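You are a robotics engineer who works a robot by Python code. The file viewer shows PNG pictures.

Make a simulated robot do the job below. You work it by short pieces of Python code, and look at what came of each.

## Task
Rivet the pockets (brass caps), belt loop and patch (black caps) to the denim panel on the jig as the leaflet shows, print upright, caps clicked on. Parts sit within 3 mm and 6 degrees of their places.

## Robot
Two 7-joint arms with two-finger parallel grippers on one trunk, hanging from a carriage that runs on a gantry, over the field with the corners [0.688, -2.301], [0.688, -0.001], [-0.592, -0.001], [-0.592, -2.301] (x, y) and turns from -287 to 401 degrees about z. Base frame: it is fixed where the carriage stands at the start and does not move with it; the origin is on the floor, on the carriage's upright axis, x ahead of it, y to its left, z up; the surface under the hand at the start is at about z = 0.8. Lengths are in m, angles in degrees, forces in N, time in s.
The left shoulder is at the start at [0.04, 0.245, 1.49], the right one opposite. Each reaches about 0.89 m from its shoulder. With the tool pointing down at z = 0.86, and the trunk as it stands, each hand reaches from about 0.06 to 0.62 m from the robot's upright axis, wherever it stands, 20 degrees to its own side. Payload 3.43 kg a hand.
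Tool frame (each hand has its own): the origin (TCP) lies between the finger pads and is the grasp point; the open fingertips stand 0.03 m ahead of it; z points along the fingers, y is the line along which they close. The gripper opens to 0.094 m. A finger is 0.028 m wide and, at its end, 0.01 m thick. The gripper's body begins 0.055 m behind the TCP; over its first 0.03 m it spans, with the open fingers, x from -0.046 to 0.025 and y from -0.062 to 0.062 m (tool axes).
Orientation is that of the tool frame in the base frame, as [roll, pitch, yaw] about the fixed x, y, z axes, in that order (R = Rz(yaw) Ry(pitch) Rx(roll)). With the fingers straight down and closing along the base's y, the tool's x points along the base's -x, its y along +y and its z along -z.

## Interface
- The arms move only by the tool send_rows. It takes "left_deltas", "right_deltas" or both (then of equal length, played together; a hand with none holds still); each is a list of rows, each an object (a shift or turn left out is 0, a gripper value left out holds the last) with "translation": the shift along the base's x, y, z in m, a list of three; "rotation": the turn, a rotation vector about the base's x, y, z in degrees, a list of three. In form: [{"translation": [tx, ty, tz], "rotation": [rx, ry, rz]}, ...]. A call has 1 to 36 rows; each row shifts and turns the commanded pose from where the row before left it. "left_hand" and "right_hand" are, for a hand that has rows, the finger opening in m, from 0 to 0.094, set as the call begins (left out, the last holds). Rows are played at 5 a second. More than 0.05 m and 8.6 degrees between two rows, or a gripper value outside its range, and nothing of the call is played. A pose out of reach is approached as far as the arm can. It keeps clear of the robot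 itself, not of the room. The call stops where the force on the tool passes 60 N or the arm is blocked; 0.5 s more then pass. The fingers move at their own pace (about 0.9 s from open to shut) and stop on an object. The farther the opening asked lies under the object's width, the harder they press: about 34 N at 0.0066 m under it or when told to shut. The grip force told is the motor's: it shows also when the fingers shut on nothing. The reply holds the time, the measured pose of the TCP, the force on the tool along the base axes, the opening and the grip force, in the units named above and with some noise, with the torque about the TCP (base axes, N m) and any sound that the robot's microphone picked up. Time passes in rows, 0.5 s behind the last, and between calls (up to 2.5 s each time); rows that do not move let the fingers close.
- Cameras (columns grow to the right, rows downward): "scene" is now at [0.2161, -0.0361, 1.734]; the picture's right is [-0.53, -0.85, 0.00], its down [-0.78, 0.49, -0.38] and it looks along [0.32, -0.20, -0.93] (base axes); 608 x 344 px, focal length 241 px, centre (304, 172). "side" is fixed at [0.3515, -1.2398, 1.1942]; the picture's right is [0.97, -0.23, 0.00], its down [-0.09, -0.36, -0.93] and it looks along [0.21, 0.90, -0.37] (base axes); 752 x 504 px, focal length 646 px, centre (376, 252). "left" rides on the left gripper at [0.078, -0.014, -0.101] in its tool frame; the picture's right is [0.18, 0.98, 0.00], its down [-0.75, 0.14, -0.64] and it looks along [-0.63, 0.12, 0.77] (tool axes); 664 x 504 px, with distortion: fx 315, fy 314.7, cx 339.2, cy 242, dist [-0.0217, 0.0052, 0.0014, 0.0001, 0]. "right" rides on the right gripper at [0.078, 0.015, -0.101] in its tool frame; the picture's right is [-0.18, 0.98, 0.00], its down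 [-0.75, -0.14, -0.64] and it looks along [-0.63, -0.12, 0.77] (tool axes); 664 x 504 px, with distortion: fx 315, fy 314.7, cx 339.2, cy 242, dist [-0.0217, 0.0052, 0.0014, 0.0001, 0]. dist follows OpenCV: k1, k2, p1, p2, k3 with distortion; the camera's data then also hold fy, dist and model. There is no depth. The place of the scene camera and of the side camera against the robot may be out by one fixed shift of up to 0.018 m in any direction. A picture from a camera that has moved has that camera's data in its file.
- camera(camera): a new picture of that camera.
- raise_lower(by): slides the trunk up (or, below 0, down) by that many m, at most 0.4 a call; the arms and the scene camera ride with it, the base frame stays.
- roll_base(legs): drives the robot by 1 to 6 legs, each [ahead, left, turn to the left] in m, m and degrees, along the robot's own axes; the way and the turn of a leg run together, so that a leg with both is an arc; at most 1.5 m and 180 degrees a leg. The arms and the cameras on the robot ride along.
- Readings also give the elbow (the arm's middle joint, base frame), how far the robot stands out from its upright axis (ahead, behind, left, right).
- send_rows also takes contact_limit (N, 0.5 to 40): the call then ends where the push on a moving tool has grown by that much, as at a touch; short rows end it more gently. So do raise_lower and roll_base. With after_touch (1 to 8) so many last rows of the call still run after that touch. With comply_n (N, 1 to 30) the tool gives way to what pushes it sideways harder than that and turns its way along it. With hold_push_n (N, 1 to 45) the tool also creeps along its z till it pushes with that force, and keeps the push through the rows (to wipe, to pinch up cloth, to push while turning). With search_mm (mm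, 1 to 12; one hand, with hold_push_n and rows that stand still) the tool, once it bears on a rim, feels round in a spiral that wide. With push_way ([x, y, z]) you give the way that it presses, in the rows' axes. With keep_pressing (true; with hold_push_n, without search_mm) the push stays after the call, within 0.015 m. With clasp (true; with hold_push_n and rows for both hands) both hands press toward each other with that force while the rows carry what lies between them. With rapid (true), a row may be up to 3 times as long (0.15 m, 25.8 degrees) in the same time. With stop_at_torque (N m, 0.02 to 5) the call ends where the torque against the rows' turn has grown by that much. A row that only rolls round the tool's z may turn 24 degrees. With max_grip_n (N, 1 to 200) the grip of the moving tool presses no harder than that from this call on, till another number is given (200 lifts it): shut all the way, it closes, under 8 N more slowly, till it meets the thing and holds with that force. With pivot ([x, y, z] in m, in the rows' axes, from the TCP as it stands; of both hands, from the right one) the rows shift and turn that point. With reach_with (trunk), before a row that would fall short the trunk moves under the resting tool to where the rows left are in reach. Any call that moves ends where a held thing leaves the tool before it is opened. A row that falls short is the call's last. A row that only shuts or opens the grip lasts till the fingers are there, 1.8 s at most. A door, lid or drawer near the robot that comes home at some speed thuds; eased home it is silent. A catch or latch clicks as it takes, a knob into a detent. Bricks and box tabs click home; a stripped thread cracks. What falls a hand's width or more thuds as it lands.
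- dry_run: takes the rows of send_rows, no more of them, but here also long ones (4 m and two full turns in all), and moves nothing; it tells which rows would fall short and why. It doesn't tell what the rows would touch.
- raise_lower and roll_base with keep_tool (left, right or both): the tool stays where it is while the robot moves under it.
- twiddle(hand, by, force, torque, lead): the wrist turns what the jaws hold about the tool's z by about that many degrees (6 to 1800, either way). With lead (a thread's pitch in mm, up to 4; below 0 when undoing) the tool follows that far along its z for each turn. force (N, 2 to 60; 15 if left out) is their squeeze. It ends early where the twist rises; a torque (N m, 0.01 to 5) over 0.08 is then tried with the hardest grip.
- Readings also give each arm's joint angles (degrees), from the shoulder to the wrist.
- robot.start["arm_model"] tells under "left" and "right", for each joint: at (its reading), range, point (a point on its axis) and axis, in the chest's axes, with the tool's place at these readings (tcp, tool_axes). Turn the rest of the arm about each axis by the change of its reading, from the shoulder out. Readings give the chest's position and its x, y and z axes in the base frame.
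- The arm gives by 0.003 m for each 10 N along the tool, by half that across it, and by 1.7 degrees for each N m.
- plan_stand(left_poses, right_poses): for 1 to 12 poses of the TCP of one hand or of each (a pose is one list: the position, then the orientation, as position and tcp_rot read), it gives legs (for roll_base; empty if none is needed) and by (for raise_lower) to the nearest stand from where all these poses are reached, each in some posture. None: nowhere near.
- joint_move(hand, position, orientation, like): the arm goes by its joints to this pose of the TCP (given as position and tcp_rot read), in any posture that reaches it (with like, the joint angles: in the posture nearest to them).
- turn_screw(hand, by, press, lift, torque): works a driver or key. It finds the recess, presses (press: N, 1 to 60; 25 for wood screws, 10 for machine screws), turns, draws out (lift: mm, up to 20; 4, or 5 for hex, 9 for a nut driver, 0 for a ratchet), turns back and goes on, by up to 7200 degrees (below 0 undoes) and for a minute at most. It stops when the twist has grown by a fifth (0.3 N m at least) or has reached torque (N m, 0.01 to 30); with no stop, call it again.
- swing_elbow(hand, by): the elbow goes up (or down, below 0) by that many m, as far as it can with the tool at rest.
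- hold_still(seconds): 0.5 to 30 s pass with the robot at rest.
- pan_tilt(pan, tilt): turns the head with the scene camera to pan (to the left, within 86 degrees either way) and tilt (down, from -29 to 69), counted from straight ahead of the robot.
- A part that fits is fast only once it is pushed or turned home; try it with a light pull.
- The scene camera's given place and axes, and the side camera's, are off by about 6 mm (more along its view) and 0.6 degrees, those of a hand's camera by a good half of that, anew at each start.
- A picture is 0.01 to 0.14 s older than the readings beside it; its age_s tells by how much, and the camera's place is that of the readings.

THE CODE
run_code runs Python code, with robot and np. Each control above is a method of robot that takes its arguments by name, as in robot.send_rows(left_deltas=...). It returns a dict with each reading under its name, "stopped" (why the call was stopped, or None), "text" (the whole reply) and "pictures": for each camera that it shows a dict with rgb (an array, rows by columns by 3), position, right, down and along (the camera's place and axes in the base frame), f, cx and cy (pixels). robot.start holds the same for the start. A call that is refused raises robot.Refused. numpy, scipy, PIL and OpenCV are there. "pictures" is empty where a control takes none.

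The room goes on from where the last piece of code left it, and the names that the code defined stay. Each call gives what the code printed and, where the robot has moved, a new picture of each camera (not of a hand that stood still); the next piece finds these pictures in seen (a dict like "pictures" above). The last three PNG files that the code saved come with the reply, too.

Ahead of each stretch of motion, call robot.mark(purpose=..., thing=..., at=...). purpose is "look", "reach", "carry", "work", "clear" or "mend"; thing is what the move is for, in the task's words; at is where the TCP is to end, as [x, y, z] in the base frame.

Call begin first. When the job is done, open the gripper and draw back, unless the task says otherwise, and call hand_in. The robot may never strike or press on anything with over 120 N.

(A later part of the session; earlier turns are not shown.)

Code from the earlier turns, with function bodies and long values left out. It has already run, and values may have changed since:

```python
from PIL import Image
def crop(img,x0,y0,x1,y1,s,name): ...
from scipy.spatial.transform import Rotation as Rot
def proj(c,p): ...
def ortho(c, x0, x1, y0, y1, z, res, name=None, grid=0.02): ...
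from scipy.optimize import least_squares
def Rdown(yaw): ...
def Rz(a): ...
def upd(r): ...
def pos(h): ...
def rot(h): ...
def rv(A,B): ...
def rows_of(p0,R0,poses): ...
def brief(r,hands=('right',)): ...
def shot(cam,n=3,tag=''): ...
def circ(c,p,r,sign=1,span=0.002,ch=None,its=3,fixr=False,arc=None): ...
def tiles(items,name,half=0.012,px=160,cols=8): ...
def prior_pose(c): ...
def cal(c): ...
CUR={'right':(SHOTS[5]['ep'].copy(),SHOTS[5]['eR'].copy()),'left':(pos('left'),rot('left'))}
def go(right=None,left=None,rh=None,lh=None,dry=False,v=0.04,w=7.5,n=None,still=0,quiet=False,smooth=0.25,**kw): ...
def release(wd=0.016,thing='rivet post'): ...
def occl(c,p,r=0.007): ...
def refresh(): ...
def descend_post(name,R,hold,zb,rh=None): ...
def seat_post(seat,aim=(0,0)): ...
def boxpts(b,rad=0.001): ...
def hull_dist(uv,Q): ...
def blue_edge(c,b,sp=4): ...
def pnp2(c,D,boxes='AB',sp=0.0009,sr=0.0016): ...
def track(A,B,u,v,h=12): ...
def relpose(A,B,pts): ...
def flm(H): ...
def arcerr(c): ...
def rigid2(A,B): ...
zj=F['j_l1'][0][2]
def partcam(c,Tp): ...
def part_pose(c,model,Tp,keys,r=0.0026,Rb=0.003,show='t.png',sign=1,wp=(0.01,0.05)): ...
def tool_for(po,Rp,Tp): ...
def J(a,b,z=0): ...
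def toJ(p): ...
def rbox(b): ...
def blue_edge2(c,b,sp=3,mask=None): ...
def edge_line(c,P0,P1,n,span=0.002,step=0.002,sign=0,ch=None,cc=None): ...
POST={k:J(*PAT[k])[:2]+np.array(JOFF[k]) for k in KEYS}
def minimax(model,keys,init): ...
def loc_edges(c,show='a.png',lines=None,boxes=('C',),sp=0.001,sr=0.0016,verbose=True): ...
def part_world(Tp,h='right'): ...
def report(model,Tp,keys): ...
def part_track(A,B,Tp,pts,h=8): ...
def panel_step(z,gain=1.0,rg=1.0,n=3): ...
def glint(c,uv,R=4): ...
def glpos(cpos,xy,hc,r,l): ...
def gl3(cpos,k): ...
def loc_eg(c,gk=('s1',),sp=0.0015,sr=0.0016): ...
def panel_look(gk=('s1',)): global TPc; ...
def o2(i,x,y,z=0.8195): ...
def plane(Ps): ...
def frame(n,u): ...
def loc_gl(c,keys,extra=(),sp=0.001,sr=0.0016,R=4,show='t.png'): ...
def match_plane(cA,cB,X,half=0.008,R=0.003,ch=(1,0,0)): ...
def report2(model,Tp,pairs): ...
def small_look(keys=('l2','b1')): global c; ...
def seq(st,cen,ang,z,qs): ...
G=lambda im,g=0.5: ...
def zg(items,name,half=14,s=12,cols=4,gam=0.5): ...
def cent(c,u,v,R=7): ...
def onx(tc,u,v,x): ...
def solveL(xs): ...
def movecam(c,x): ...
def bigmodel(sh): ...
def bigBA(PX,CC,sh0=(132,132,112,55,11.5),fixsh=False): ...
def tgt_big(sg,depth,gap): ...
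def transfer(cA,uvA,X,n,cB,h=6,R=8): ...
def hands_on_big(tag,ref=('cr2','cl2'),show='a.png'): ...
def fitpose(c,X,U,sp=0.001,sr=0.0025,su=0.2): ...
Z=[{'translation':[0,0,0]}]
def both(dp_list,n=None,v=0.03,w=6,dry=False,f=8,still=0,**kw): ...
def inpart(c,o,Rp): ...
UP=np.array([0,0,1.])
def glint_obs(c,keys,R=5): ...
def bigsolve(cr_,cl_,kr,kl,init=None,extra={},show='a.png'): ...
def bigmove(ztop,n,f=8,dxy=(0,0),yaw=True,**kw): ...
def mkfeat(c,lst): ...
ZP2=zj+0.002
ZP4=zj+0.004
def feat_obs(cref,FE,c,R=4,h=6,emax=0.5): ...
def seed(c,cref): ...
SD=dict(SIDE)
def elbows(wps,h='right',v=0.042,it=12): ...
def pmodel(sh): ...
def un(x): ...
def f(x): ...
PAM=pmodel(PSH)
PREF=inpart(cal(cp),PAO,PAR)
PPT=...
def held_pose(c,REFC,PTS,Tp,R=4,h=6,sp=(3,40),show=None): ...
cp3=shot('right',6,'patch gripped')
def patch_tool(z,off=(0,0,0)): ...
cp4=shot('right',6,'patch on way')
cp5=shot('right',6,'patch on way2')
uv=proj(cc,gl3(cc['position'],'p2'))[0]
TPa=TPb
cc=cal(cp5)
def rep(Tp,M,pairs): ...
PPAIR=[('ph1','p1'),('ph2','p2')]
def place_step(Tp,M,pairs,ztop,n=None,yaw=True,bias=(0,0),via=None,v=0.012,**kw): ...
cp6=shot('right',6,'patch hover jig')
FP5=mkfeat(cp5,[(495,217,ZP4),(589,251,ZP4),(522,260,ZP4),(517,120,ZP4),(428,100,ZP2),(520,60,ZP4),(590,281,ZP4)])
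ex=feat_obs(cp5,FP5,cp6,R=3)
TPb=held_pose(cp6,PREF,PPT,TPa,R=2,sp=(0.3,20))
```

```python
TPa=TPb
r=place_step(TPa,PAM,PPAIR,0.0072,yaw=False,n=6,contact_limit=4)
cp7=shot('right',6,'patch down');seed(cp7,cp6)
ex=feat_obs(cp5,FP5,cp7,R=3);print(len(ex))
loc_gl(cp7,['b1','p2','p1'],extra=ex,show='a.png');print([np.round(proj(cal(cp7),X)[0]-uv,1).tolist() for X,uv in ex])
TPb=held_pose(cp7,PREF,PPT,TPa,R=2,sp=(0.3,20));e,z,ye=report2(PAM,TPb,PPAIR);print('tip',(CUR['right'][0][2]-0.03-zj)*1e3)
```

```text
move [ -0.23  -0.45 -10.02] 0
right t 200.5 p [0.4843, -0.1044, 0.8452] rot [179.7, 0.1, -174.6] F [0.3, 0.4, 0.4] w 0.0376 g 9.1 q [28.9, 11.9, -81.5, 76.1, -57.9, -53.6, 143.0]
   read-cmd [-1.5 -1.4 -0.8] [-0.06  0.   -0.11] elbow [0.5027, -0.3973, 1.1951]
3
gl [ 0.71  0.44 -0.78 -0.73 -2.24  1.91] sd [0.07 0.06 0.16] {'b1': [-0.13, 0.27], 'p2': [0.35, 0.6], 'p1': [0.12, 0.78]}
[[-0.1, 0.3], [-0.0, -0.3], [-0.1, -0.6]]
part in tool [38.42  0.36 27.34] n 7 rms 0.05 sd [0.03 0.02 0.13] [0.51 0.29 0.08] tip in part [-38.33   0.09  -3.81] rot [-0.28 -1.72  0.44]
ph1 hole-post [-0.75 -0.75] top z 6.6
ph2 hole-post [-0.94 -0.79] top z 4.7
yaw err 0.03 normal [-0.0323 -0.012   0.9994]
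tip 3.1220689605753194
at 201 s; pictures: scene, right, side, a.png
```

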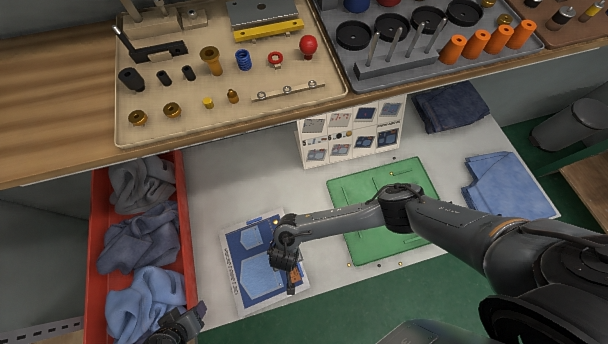

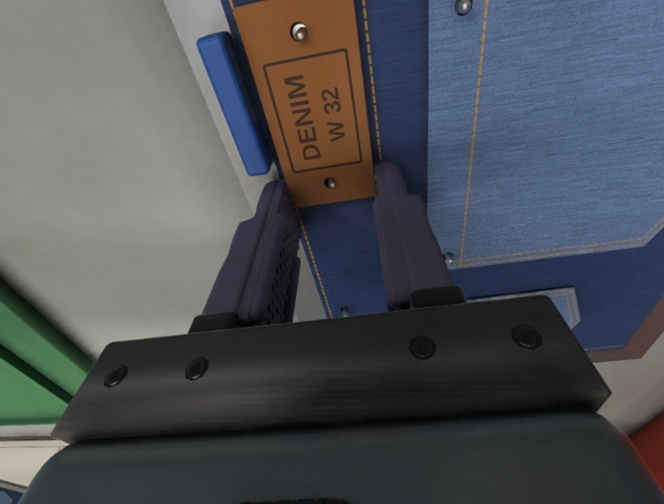

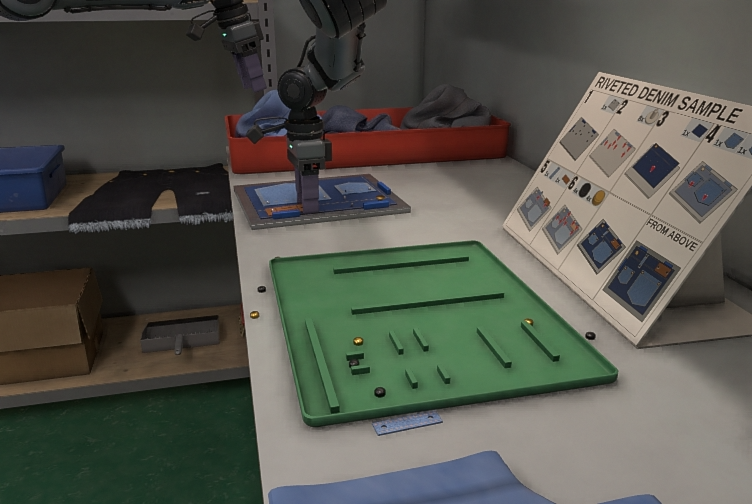

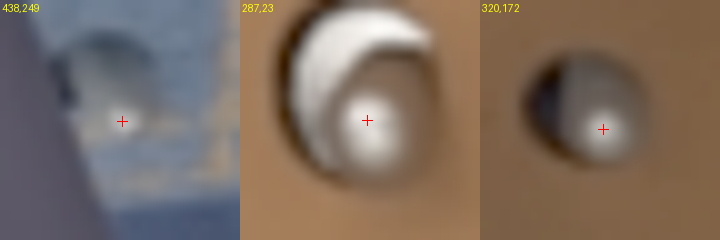

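```python
release(0.046,'patch')
cp8=shot('right',6,'patch released');crop(cp8['rgb'],180,0,520,260,4,'a.png')
cs=shot('side',8,'loop');SD['rgb']=cs['rgb']
ortho(SD,0.43,0.56,-0.79,-0.70,0.8016,0.00012,'b.png',0.01);
```

```text
open 0.0457 None
at 201 s; pictures: scene, right, side, a.png, b.png
```

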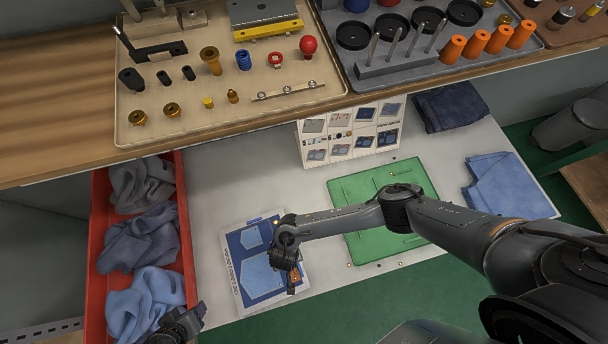

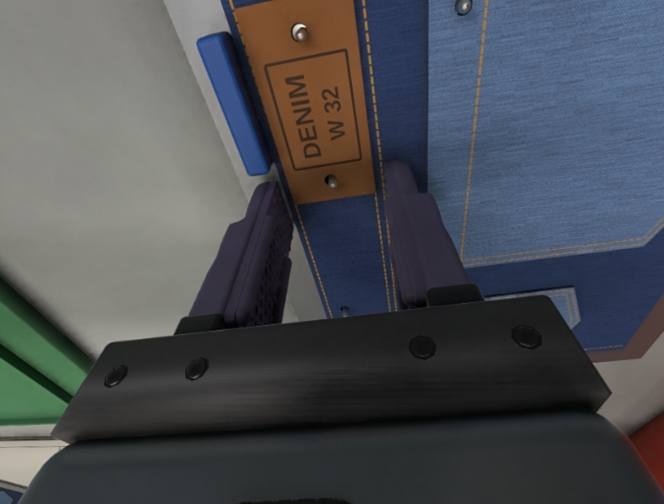

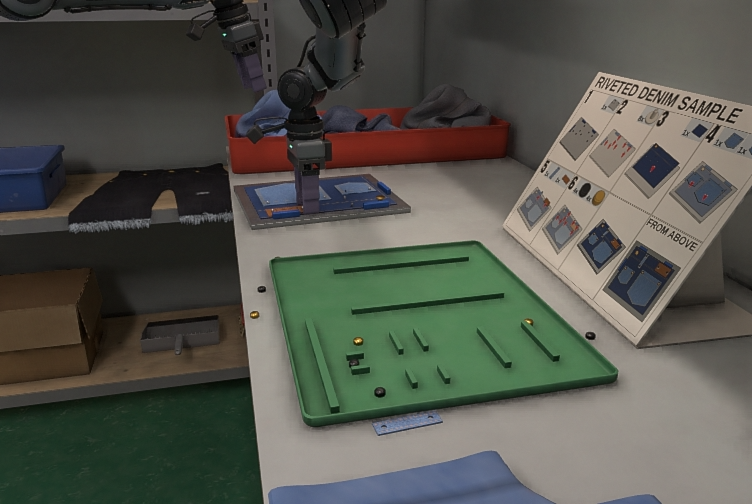

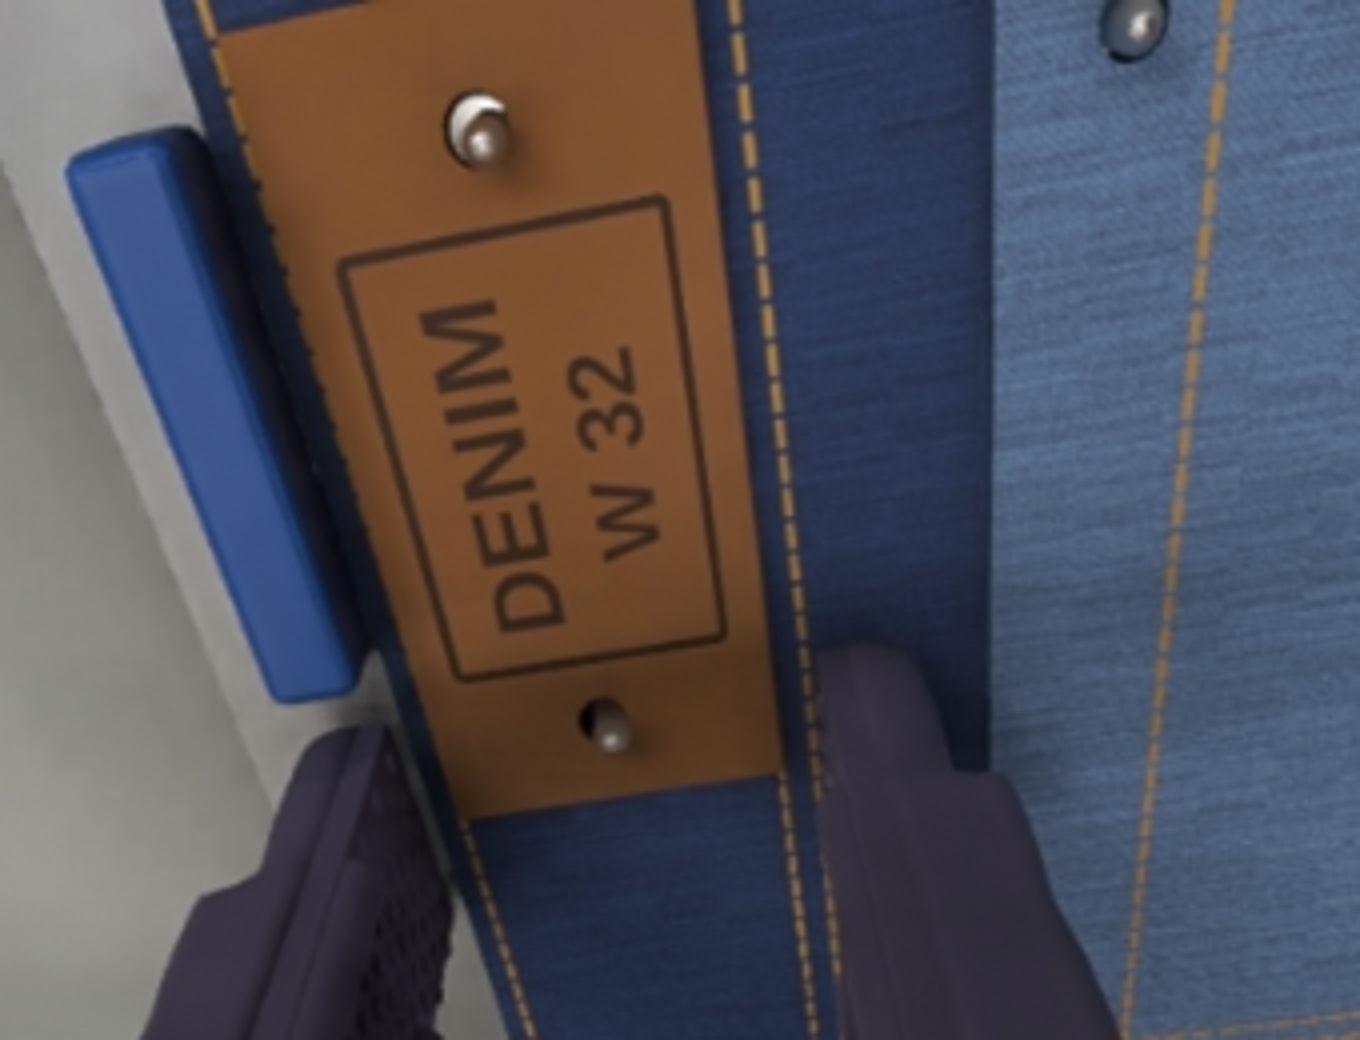

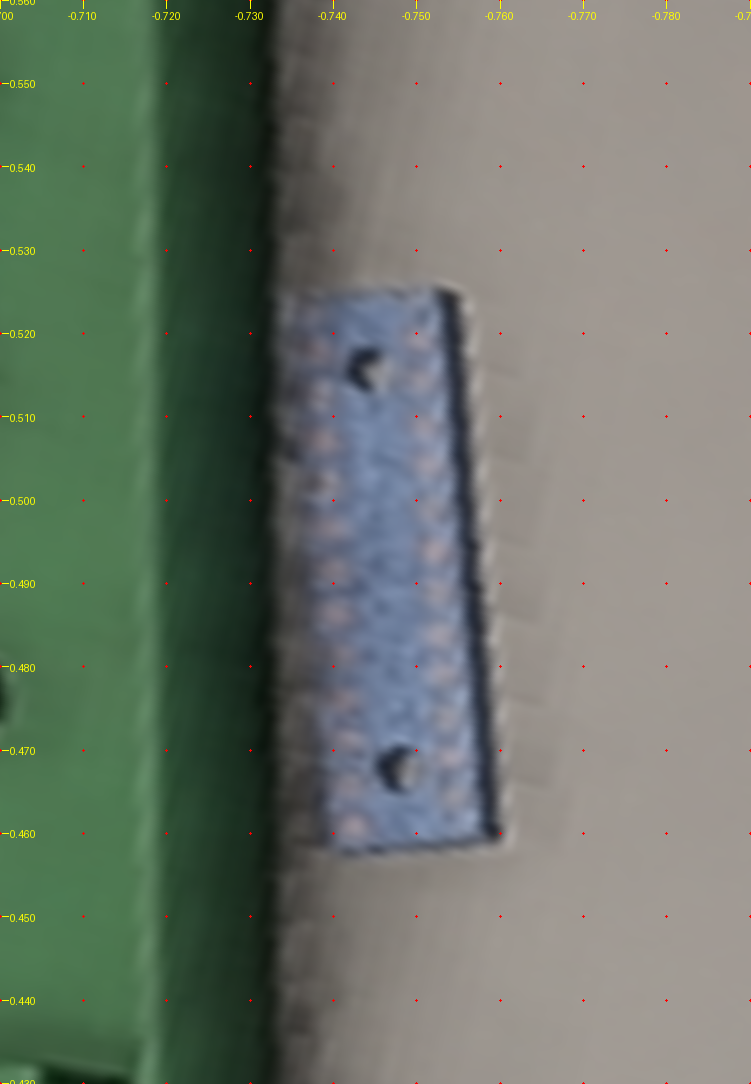

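```python
LR=frame(UP,[np.cos(np.radians(4.4)),np.sin(np.radians(4.4)),0]);LO=np.array([0.4918,-0.746,0.8016])
RGl=LR@Rdown(90);LG=LO+LR@[0,-0.008,0.029];HV=LG+[0,0.025,0.030]
p0,R0=CUR['right']
w=[(p0+[0,0,0.02],None),(p0+[0,-0.02,0.042],None),(HV+[0,0.04,0.02],RGl),(HV,RGl)]
go(right=w,v=0.042,dry=True)
robot.mark(purpose='reach',thing='belt loop',at=[float(x) for x in LG])
r=go(right=w,v=0.042,rh=0.055,max_grip_n=200)
cq=shot('right',6,'loop hover');cc=cal(cq)
LM={'lh1':np.array([-0.024,0,0]),'lh2':np.array([0.024,0,0])}
ortho(cc,0.43,0.56,-0.79,-0.70,0.8016,0.00012,'b.png',0.01);
```

```text
20 every row is in reach
right t 205.7 p [0.4921, -0.7303, 0.8605] rot [179.9, 0.1, -85.8] F [1.1, -0.1, 0.5] w 0.0549 g 0.1 q [21.8, 81.1, -103.0, 82.0, -9.1, -0.2, 13.8]
   read-cmd [-0.3 -1.3 -0.1] [ 0.09  0.11 -0.2 ] elbow [0.4395, -0.7171, 1.4085]
at 206 s; pictures: scene, right, side, b.png
```

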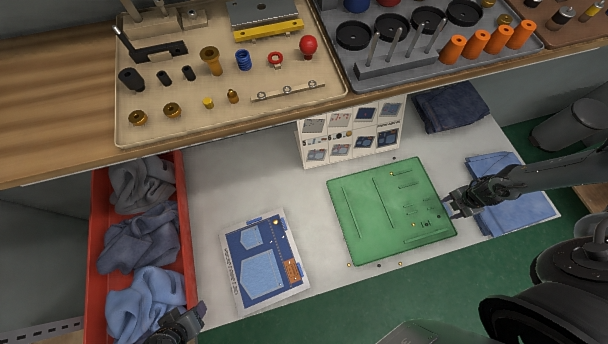

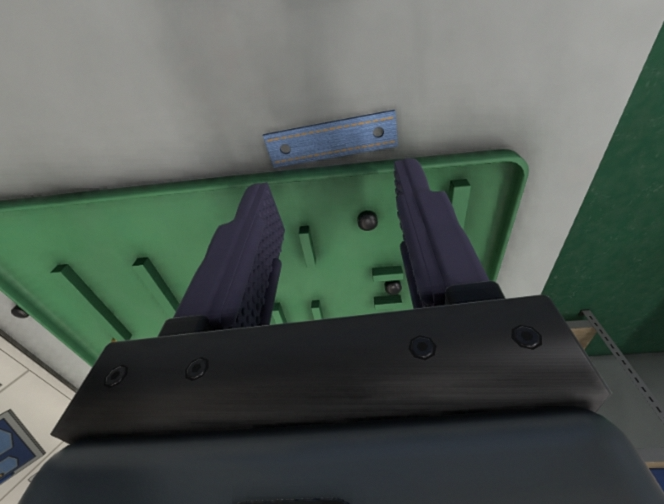

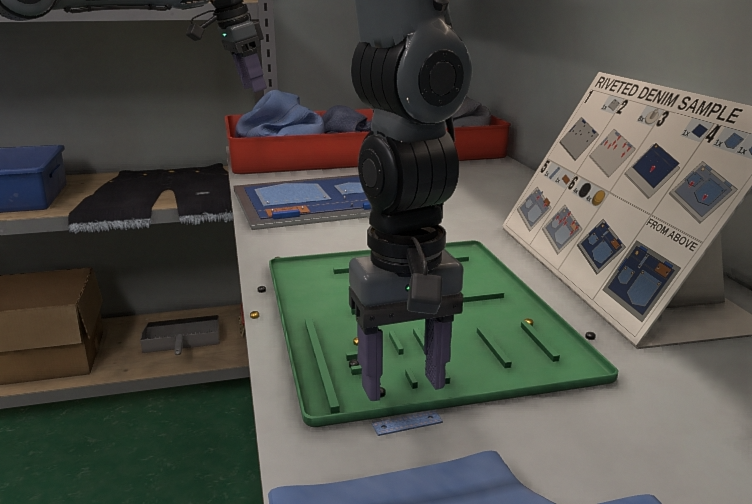

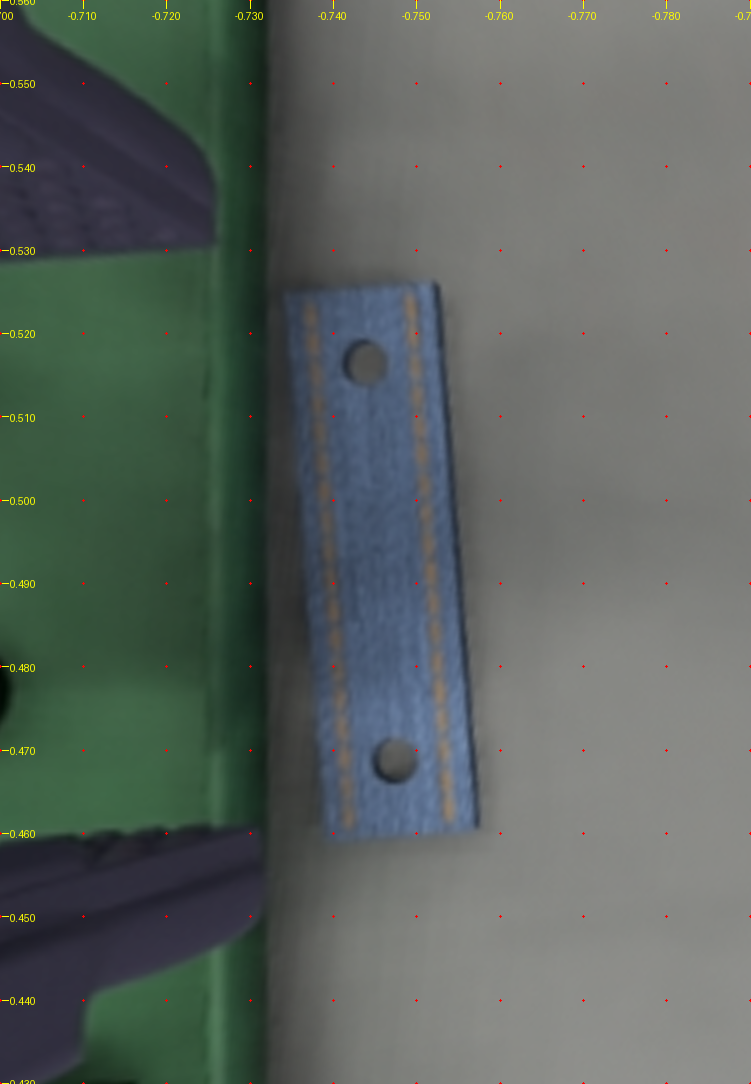

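```python
hs=[circ(cc,np.array([x,y,0.8016]),0.0026,0,span=0.0012) for x,y in((0.4688,-0.7474),(0.5164,-0.7438))];print(hs,np.linalg.norm(hs[0][0]-hs[1][0]))
# scale the height so that the holes are 48 mm apart
k=0.048/np.linalg.norm(hs[0][0]-hs[1][0]);H_=[cc['position']+k*(h[0]-cc['position']) for h in hs];print(H_)
LO=(H_[0]+H_[1])/2;LR=frame(UP,H_[1]-H_[0]);cq['ep'],cq['eR']=prior_pose(cq);CUR['right']=(cq['ep'],cq['eR'])
LREF=inpart(cal(cq),LO,LR)
LG=LO+LR@[0,-0.0075,0];LG[2]=0.7998+0.031
print(LG,rv(CUR['right'][1],LR@Rdown(90)))
p0=CUR['right'][0]
rows=rows_of(*CUR['right'],[(p,CUR['right'][1]) for p in [p0+(LG+[0,0,0.018]-p0)*f for f in(0.15,0.35,0.55,0.75,0.9)]+[LG+[0,0,z] for z in(0.016,0.0115,0.0075,0.0048,0.003,0.0018,0.0008,0,-0.0008,-0.0016,-0.0024)]])
r=upd(robot.send_rows(right_deltas=rows,right_hand=0.077,contact_limit=2.5));brief(r);CUR['right']=(pos('right'),rot('right'));print(r['right_wrist_torque'])
cq2=shot('right',6,'loop touch')
LPT=[np.array(p)*1e-3 for p in([-24,0,0],[24,0,0],[-28,5.5,0],[-28,-5.5,0],[28,5.5,0],[28,-5.5,0],[-10,5.5,0],[10,-5.5,0],[0,-5.5,0])]
seed(cq2,cq);TL_=(cq2['eR'].T@(LO-cq2['ep']),cq2['eR'].T@LR)
TL_=held_pose(cq2,LREF,LPT[:2],TL_,R=4,h=8,sp=(2,2));print(np.round(rv(Rdown(90).T,TL_[1]),2))
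crop(cq2['rgb'],220,130,460,270,5.5,'a.png')
```

```text
[(array([ 0.46878388, -0.74733491,  0.8016    ]), np.float64(0.002819220393931956), 0.03753341980154634), (array([ 0.51645319, -0.74377031,  0.8016    ]), np.float64(0.002832884436433824), 0.052826047100122904)] 0.04780239819594626
[array([ 0.46873074, -0.74708749,  0.80096289]), array([ 0.5165971 , -0.74350816,  0.80096289])]
[ 0.49322319 -0.75277694  0.8308    ] [-0.10042177 -0.07646937  0.1110336 ]
right t 209.5 p [0.4922, -0.7527, 0.8302] rot [179.9, 0.1, -85.8] F [0.1, 0.0, 0.2] w 0.0771 g 0.0 q [22.7, 75.0, -108.5, 71.1, -4.9, 5.1, 16.0]
STOPPED stopped in row 16 (right hand): the force on the tool changed by as much as was asked; the commanded pose now lies on the row's line, as far along as the tool got
[0.0, 0.0, 0.0]
part in tool [-7.71  0.32 29.89] n 1 rms 0.0 sd [1.08 0.52 1.6 ] [0.11 0.11 0.11] tip in part [ 0.31 -7.71 -0.12] rot [-3.000e-02  1.400e-01 -9.005e+01]
[ 0.07  0.11 -0.05]
at 210 s; pictures: scene, right, side, a.png
```

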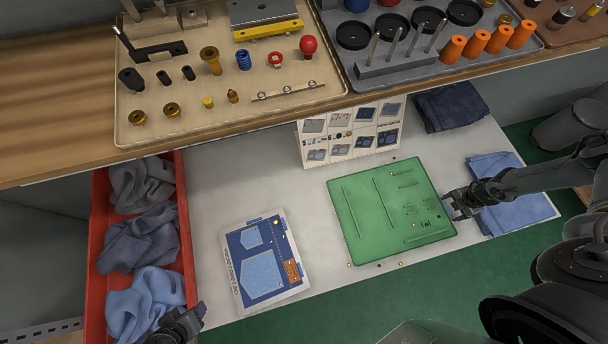

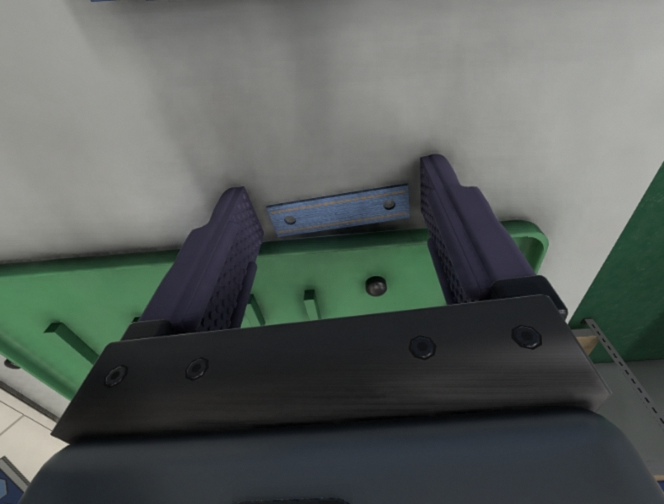

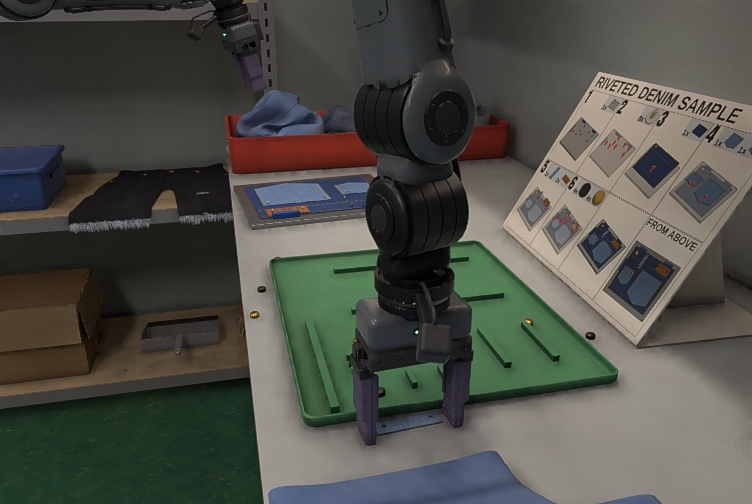

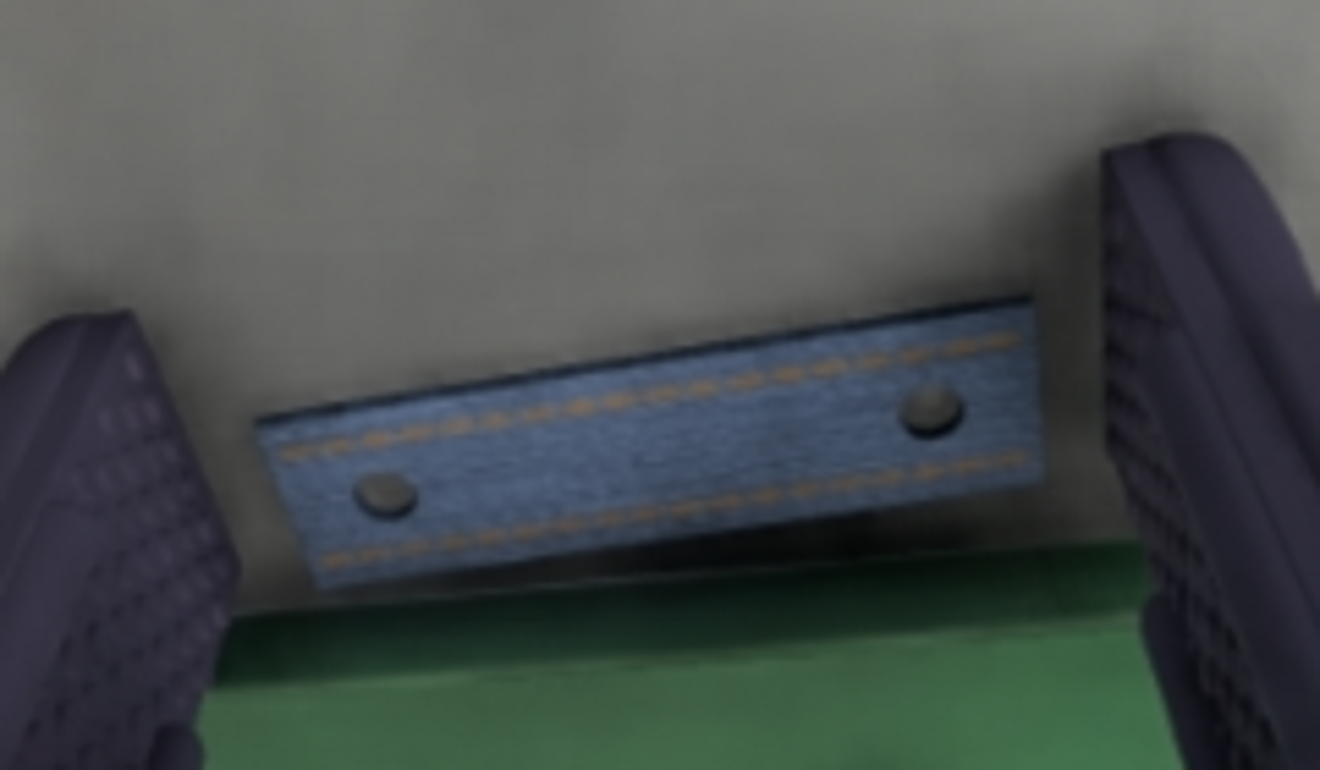

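```python
def loop_pose(c,Tp,sp=(2,20),show='t.png'):
    """holes and edges of the loop -> its pose in the tool frame"""
    for it in range(3):
        pc=partcam(c,Tp);D=[]
        for k,p in LM.items():
            q,r_,e=circ(pc,p,0.0027,0,span=0.0012,ch=(-1,0,1));D.append((p,proj(pc,q)[0],r_,e,q))
        E=[]
        for sy in(-1,1):
            Q,g=edge_line(c,np.array([-0.028,sy*0.006,0]),np.array([0.028,sy*0.006,0]),np.array([0,1.,0]),cc=pc) if False else (None,None)
        X=np.array([d[0] for d in D]);U=np.array([d[1] for d in D]);T0=Tp
        un=lambda x:(T0[0]+x[:3]*1e-3,Rot.from_rotvec(x[3:]*1e-3).as_matrix()@T0[1])
        s=least_squares(lambda x:np.r_[(proj(partcam(c,un(x)),X)-U).ravel()/0.1,x[:3]/sp[0],x[3:5]/2,x[5]/sp[1]],np.zeros(6)+0.01);Tp=un(s.x)
    print('loop in tool',np.round(Tp[0]*1e3,2),np.round(rv(Rdown(90).T,Tp[1]),2),[(round(d[2]*1e3,2),round(d[3],2)) for d in D])
    if show:tiles([(partcam(c,Tp),d[0],0.0027,'') for d in D],show,half=0.008,px=300,cols=2)
    return Tp
TL_=loop_pose(cq2,TL_)
tq=(cq['eR'].T@(LO-cq['ep']),cq['eR'].T@LR);print(tq[0]*1e3);_=loop_pose(cq,tq,show=None)
```

```text
loop in tool [-7.47  0.35 29.66] [ 0.07  0.11 -0.07] [(np.float64(2.59), 0.04), (np.float64(2.45), 0.09)]
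[15.62962837  0.5106678  60.34456622]
loop in tool [15.76  0.55 60.36] [ 0.07  0.11 -0.08] [(np.float64(2.6), 0.04), (np.float64(2.53), 0.05)]
at 210 s; pictures: t.png
```

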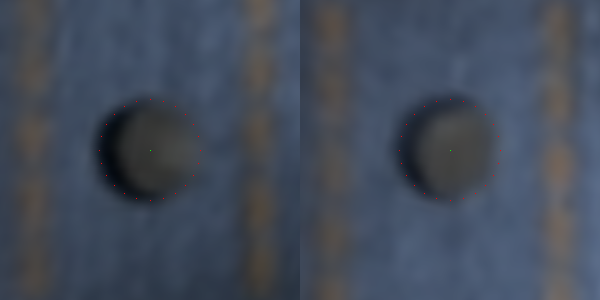

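```python
rows=[{'translation':[0,0,-0.0008]},{'translation':[0,0,-0.0005]}]+Z*4
r=upd(robot.send_rows(right_deltas=rows,right_hand=0.0,max_grip_n=9));brief(r);print(r['right_wrist_torque'],r.get('right_mean force'));CUR['right']=(pos('right'),rot('right'))
cq3=shot('right',6,'loop gripped');TL_=loop_pose(cq3,(TL_[0]+[0,0,-0.0005],TL_[1]),show=None)
crop(cq3['rgb'],220,130,460,270,5.5,'a.png')
```

```text
right t 211.8 p [0.4929, -0.7532, 0.83] rot [180.0, 0.0, -85.8] F [0.8, -0.3, 5.3] w 0.0656 g 11.1 q [22.6, 74.9, -108.4, 71.1, -4.8, 5.0, 16.0]
[0.0, 0.1, 0.0] [0.52, -0.6, 3.74]
loop in tool [-8.79  0.05 28.89] [0.06 0.11 0.47] [(np.float64(2.52), 0.08), (np.float64(2.48), 0.06)]
at 212 s; pictures: scene, right, side, a.png
```

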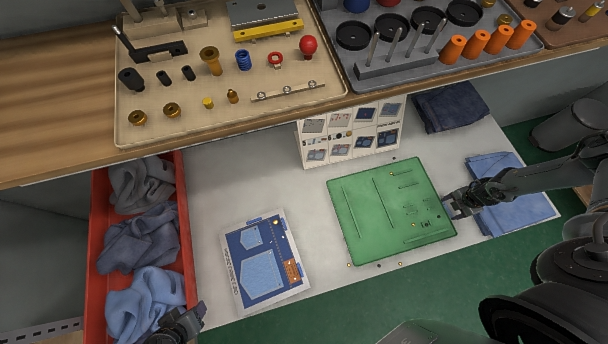

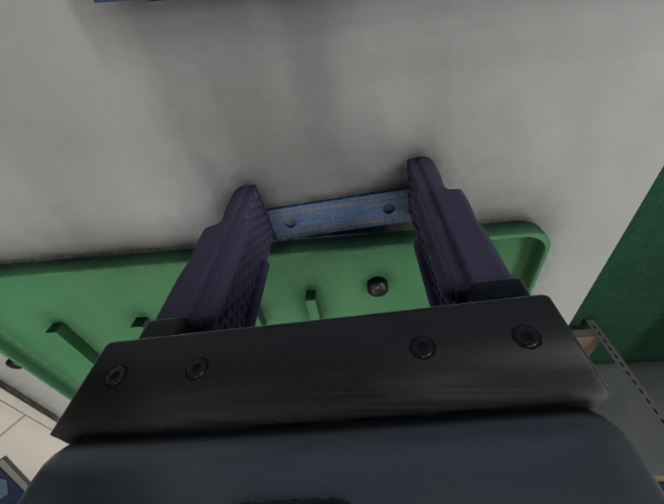

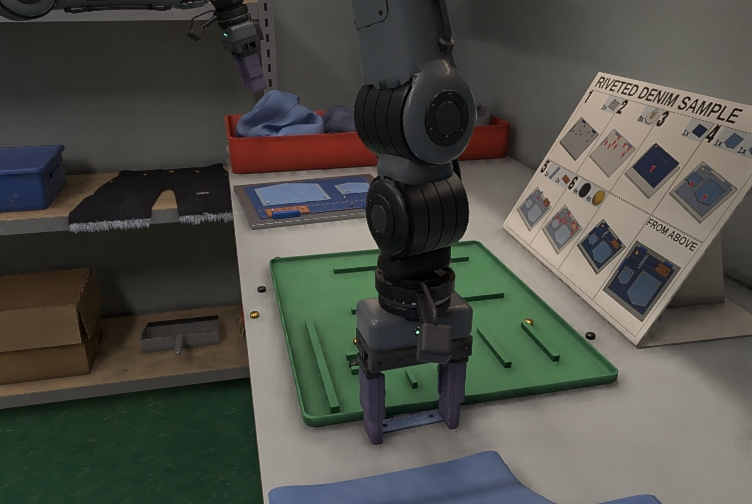

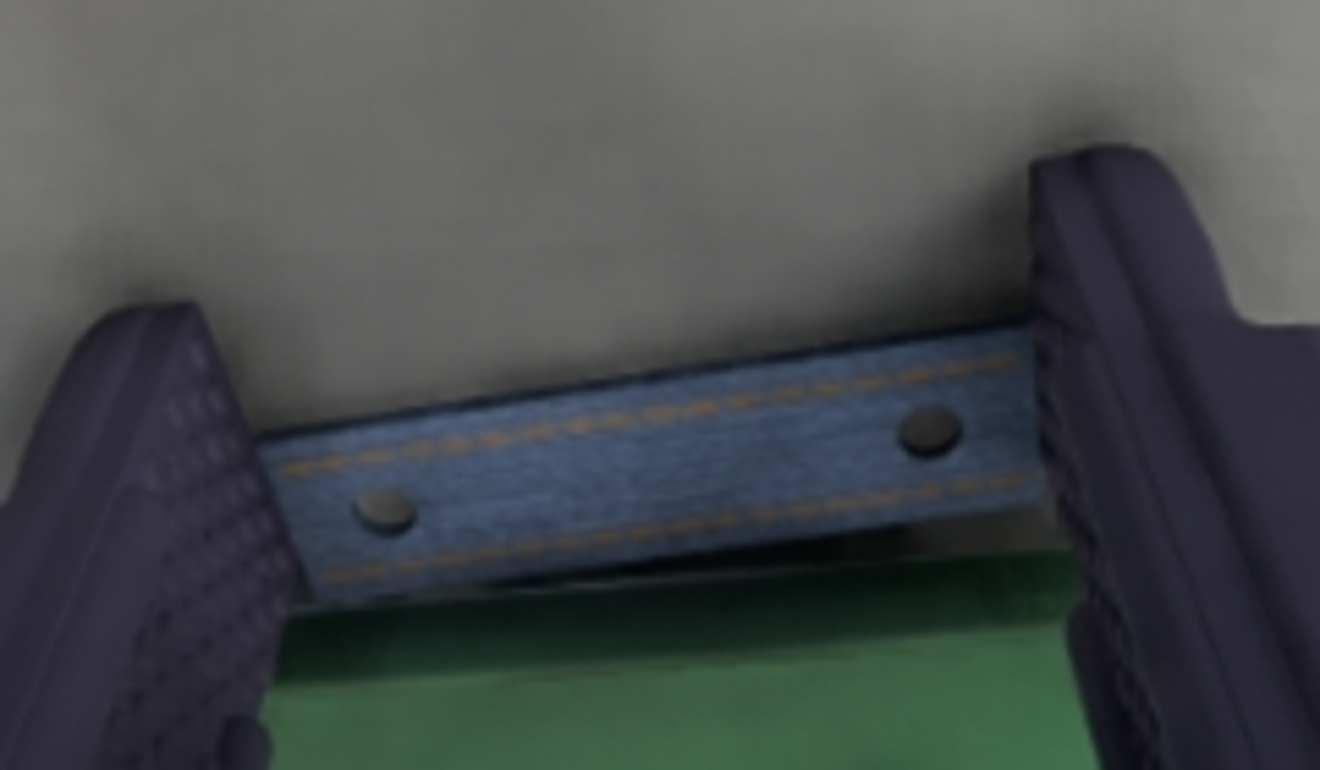

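```python
lm=(POST['l1']+POST['l2'])/2;RLJ=frame(UP,np.r_[POST['l1']-POST['l2'],0])
T0,R1=tool_for(np.r_[lm,zj+0.005],RLJ,TL_);print(T0,np.round(rv(Rdown(0),R1),2))
robot.mark(purpose='carry',thing='belt loop',at=[float(x) for x in T0])
r=go(right=[(CUR['right'][0]+[0,-0.001,0.020],None)],n=4)
cq4=shot('right',6,'loop lifted');TL_=loop_pose(cq4,TL_,show=None)
print([np.round(track(cq3,cq4,u,v,h=7)[0],2).tolist() for u,v in((310,222),(370,214),(340,218))])
crop(cq4['rgb'],220,130,460,270,5.5,'a.png')
```

```text
[ 0.55636561 -0.08205204  0.8452725 ] [ 0.07 -0.11  4.46]
right t 212.8 p [0.4935, -0.7521, 0.8491] rot [180.0, 0.0, -85.8] F [-0.2, 0.2, -0.1] w 0.0656 g 11.5 q [23.8, 78.5, -107.8, 75.5, -6.4, 3.9, 14.8]
   read-cmd [ 0.6  2.1 -0.9] [0. 0. 0.] elbow [0.4461, -0.7111, 1.3957]
loop in tool [-8.77  0.05 28.66] [0.06 0.11 0.24] [(np.float64(2.53), 0.05), (np.float64(2.4), 0.13)]
[[-2.31, 10.32], [-2.63, 7.87], [-5.46, 10.51]]
at 213 s; pictures: scene, right, side, a.png
```

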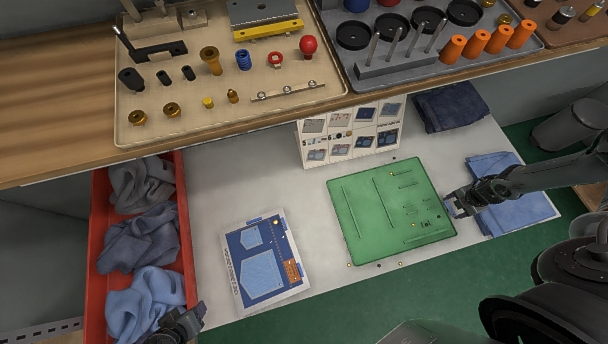

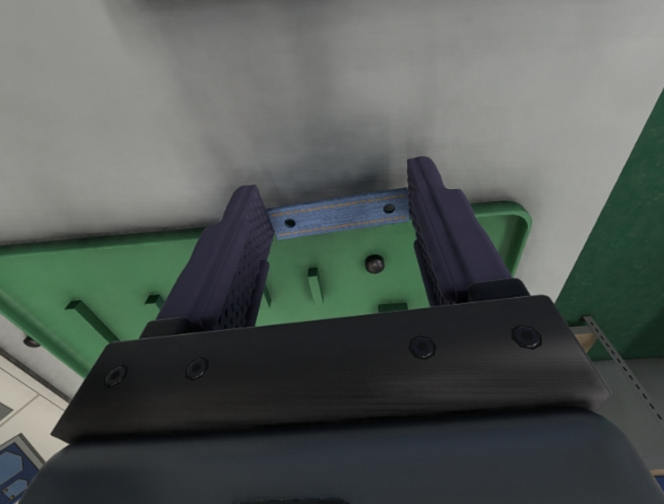

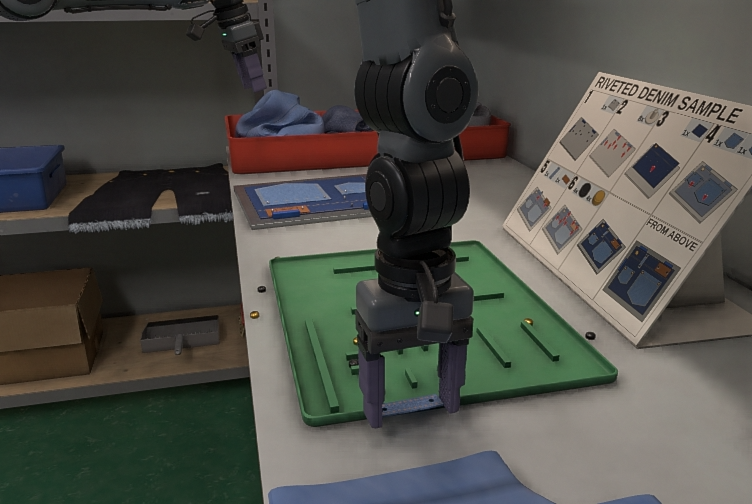

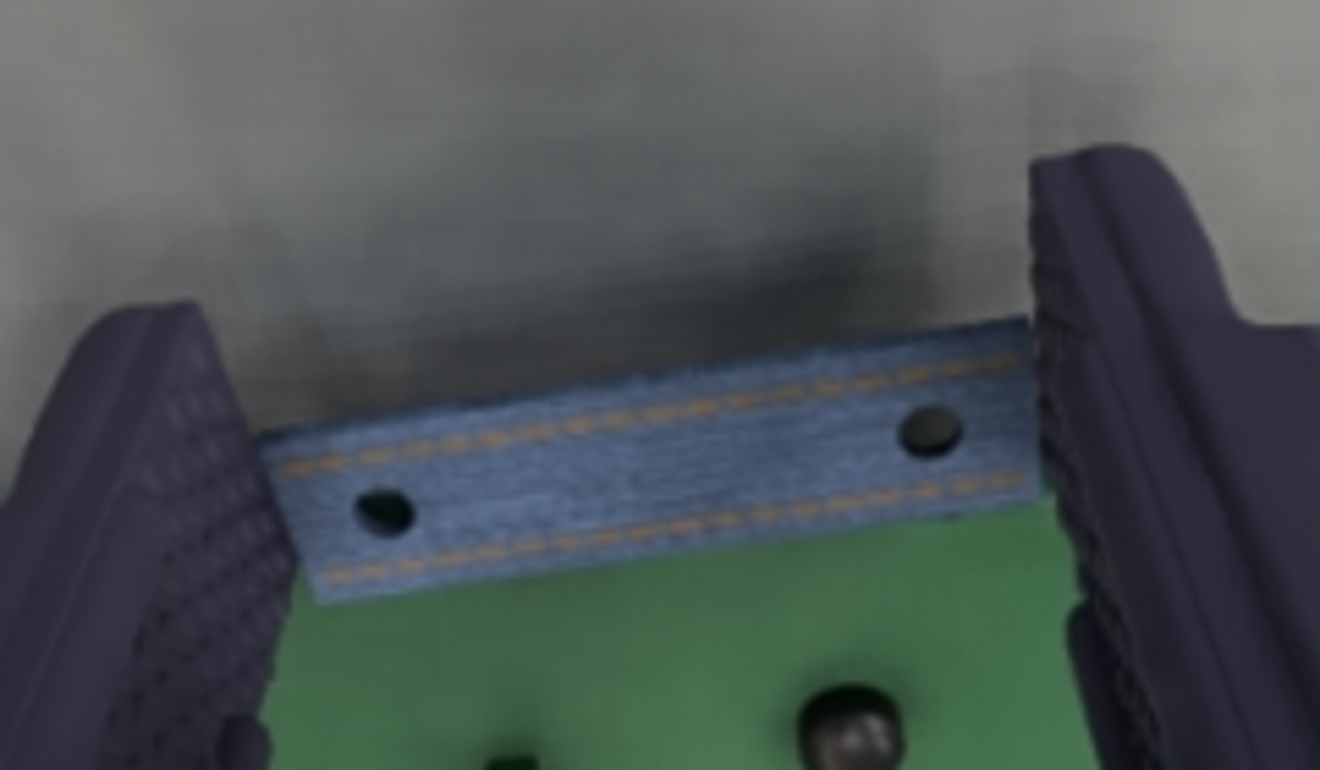

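```python
TL_=(np.array([-0.00878,0.00005,0.0288]),TL_[1]);LPAIR=[('lh1','l2'),('lh2','l1')]
T1,R1=tool_for(np.r_[lm,zj+0.028],RLJ,TL_);p0=CUR['right'][0]
w=[(p0+[0.002,0.02,0.025],None),(T1+[-0.004,-0.04,0.008],R1),(T1,R1)]
go(right=w,v=0.034,w=6,dry=True);elbows(w,v=0.034)
r=go(right=w,v=0.034,w=6)
cq5=shot('right',6,'loop over jig')
loc_gl(cq5,['l1','l2'],show='a.png');TLb=loop_pose(cq5,TL_,show=None);e,z,ye=report2(LM,TL_,LPAIR)
cc=cal(cq5);print({k:np.round(proj(cc,gl3(cc['position'],k))[0],1).tolist() for k in POST})
Image.fromarray(cq5['rgb']).resize((1328,1008),Image.BICUBIC).save('b.png')
```

```text
24 every row is in reach
max elbow x [ 0.507 -0.514  1.22   0.   ] end [ 0.488 -0.376  1.189  0.   ] [ 26.   7. -62.  69. -62. -60. 129.]
right t 217.9 p [0.5559, -0.0814, 0.8656] rot [179.6, 0.0, -175.8] F [-0.3, -0.1, -0.1] w 0.0656 g 10.7 q [35.7, 8.3, -77.6, 67.8, -63.1, -48.1, 142.5]
   read-cmd [-0.5  0.6 -2.6] [ 0.33  0.13 -0.02] elbow [0.5268, -0.3686, 1.2142]
gl [ 0.64 -0.18  0.8   1.26 -0.01 -2.2 ] sd [0.33 0.14 0.53] {'l1': [-0.21, -0.93], 'l2': [0.2, 0.95]}
loop in tool [-9.09 -0.18 29.12] [0.06 0.11 0.11] [(np.float64(2.85), 0.11), (np.float64(2.91), 0.19)]
lh1 hole-post [0.26 0.76] top z 27.2
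lh2 hole-post [0.07 1.07] top z 26.9
yaw err -0.2 normal [ 0.0025 -0.0061  1.    ]
{'s1': [455.5, 261.8], 's2': [458.7, 194.1], 'l1': [291.4, 201.3], 'l2': [382.2, 186.6], 'b1': [404.1, 108.1], 'b2': [367.1, -412.6], 'p1': [243.0, -18.7], 'p2': [150.3, -319.1]}
at 218 s; pictures: scene, right, side, a.png, b.png
```

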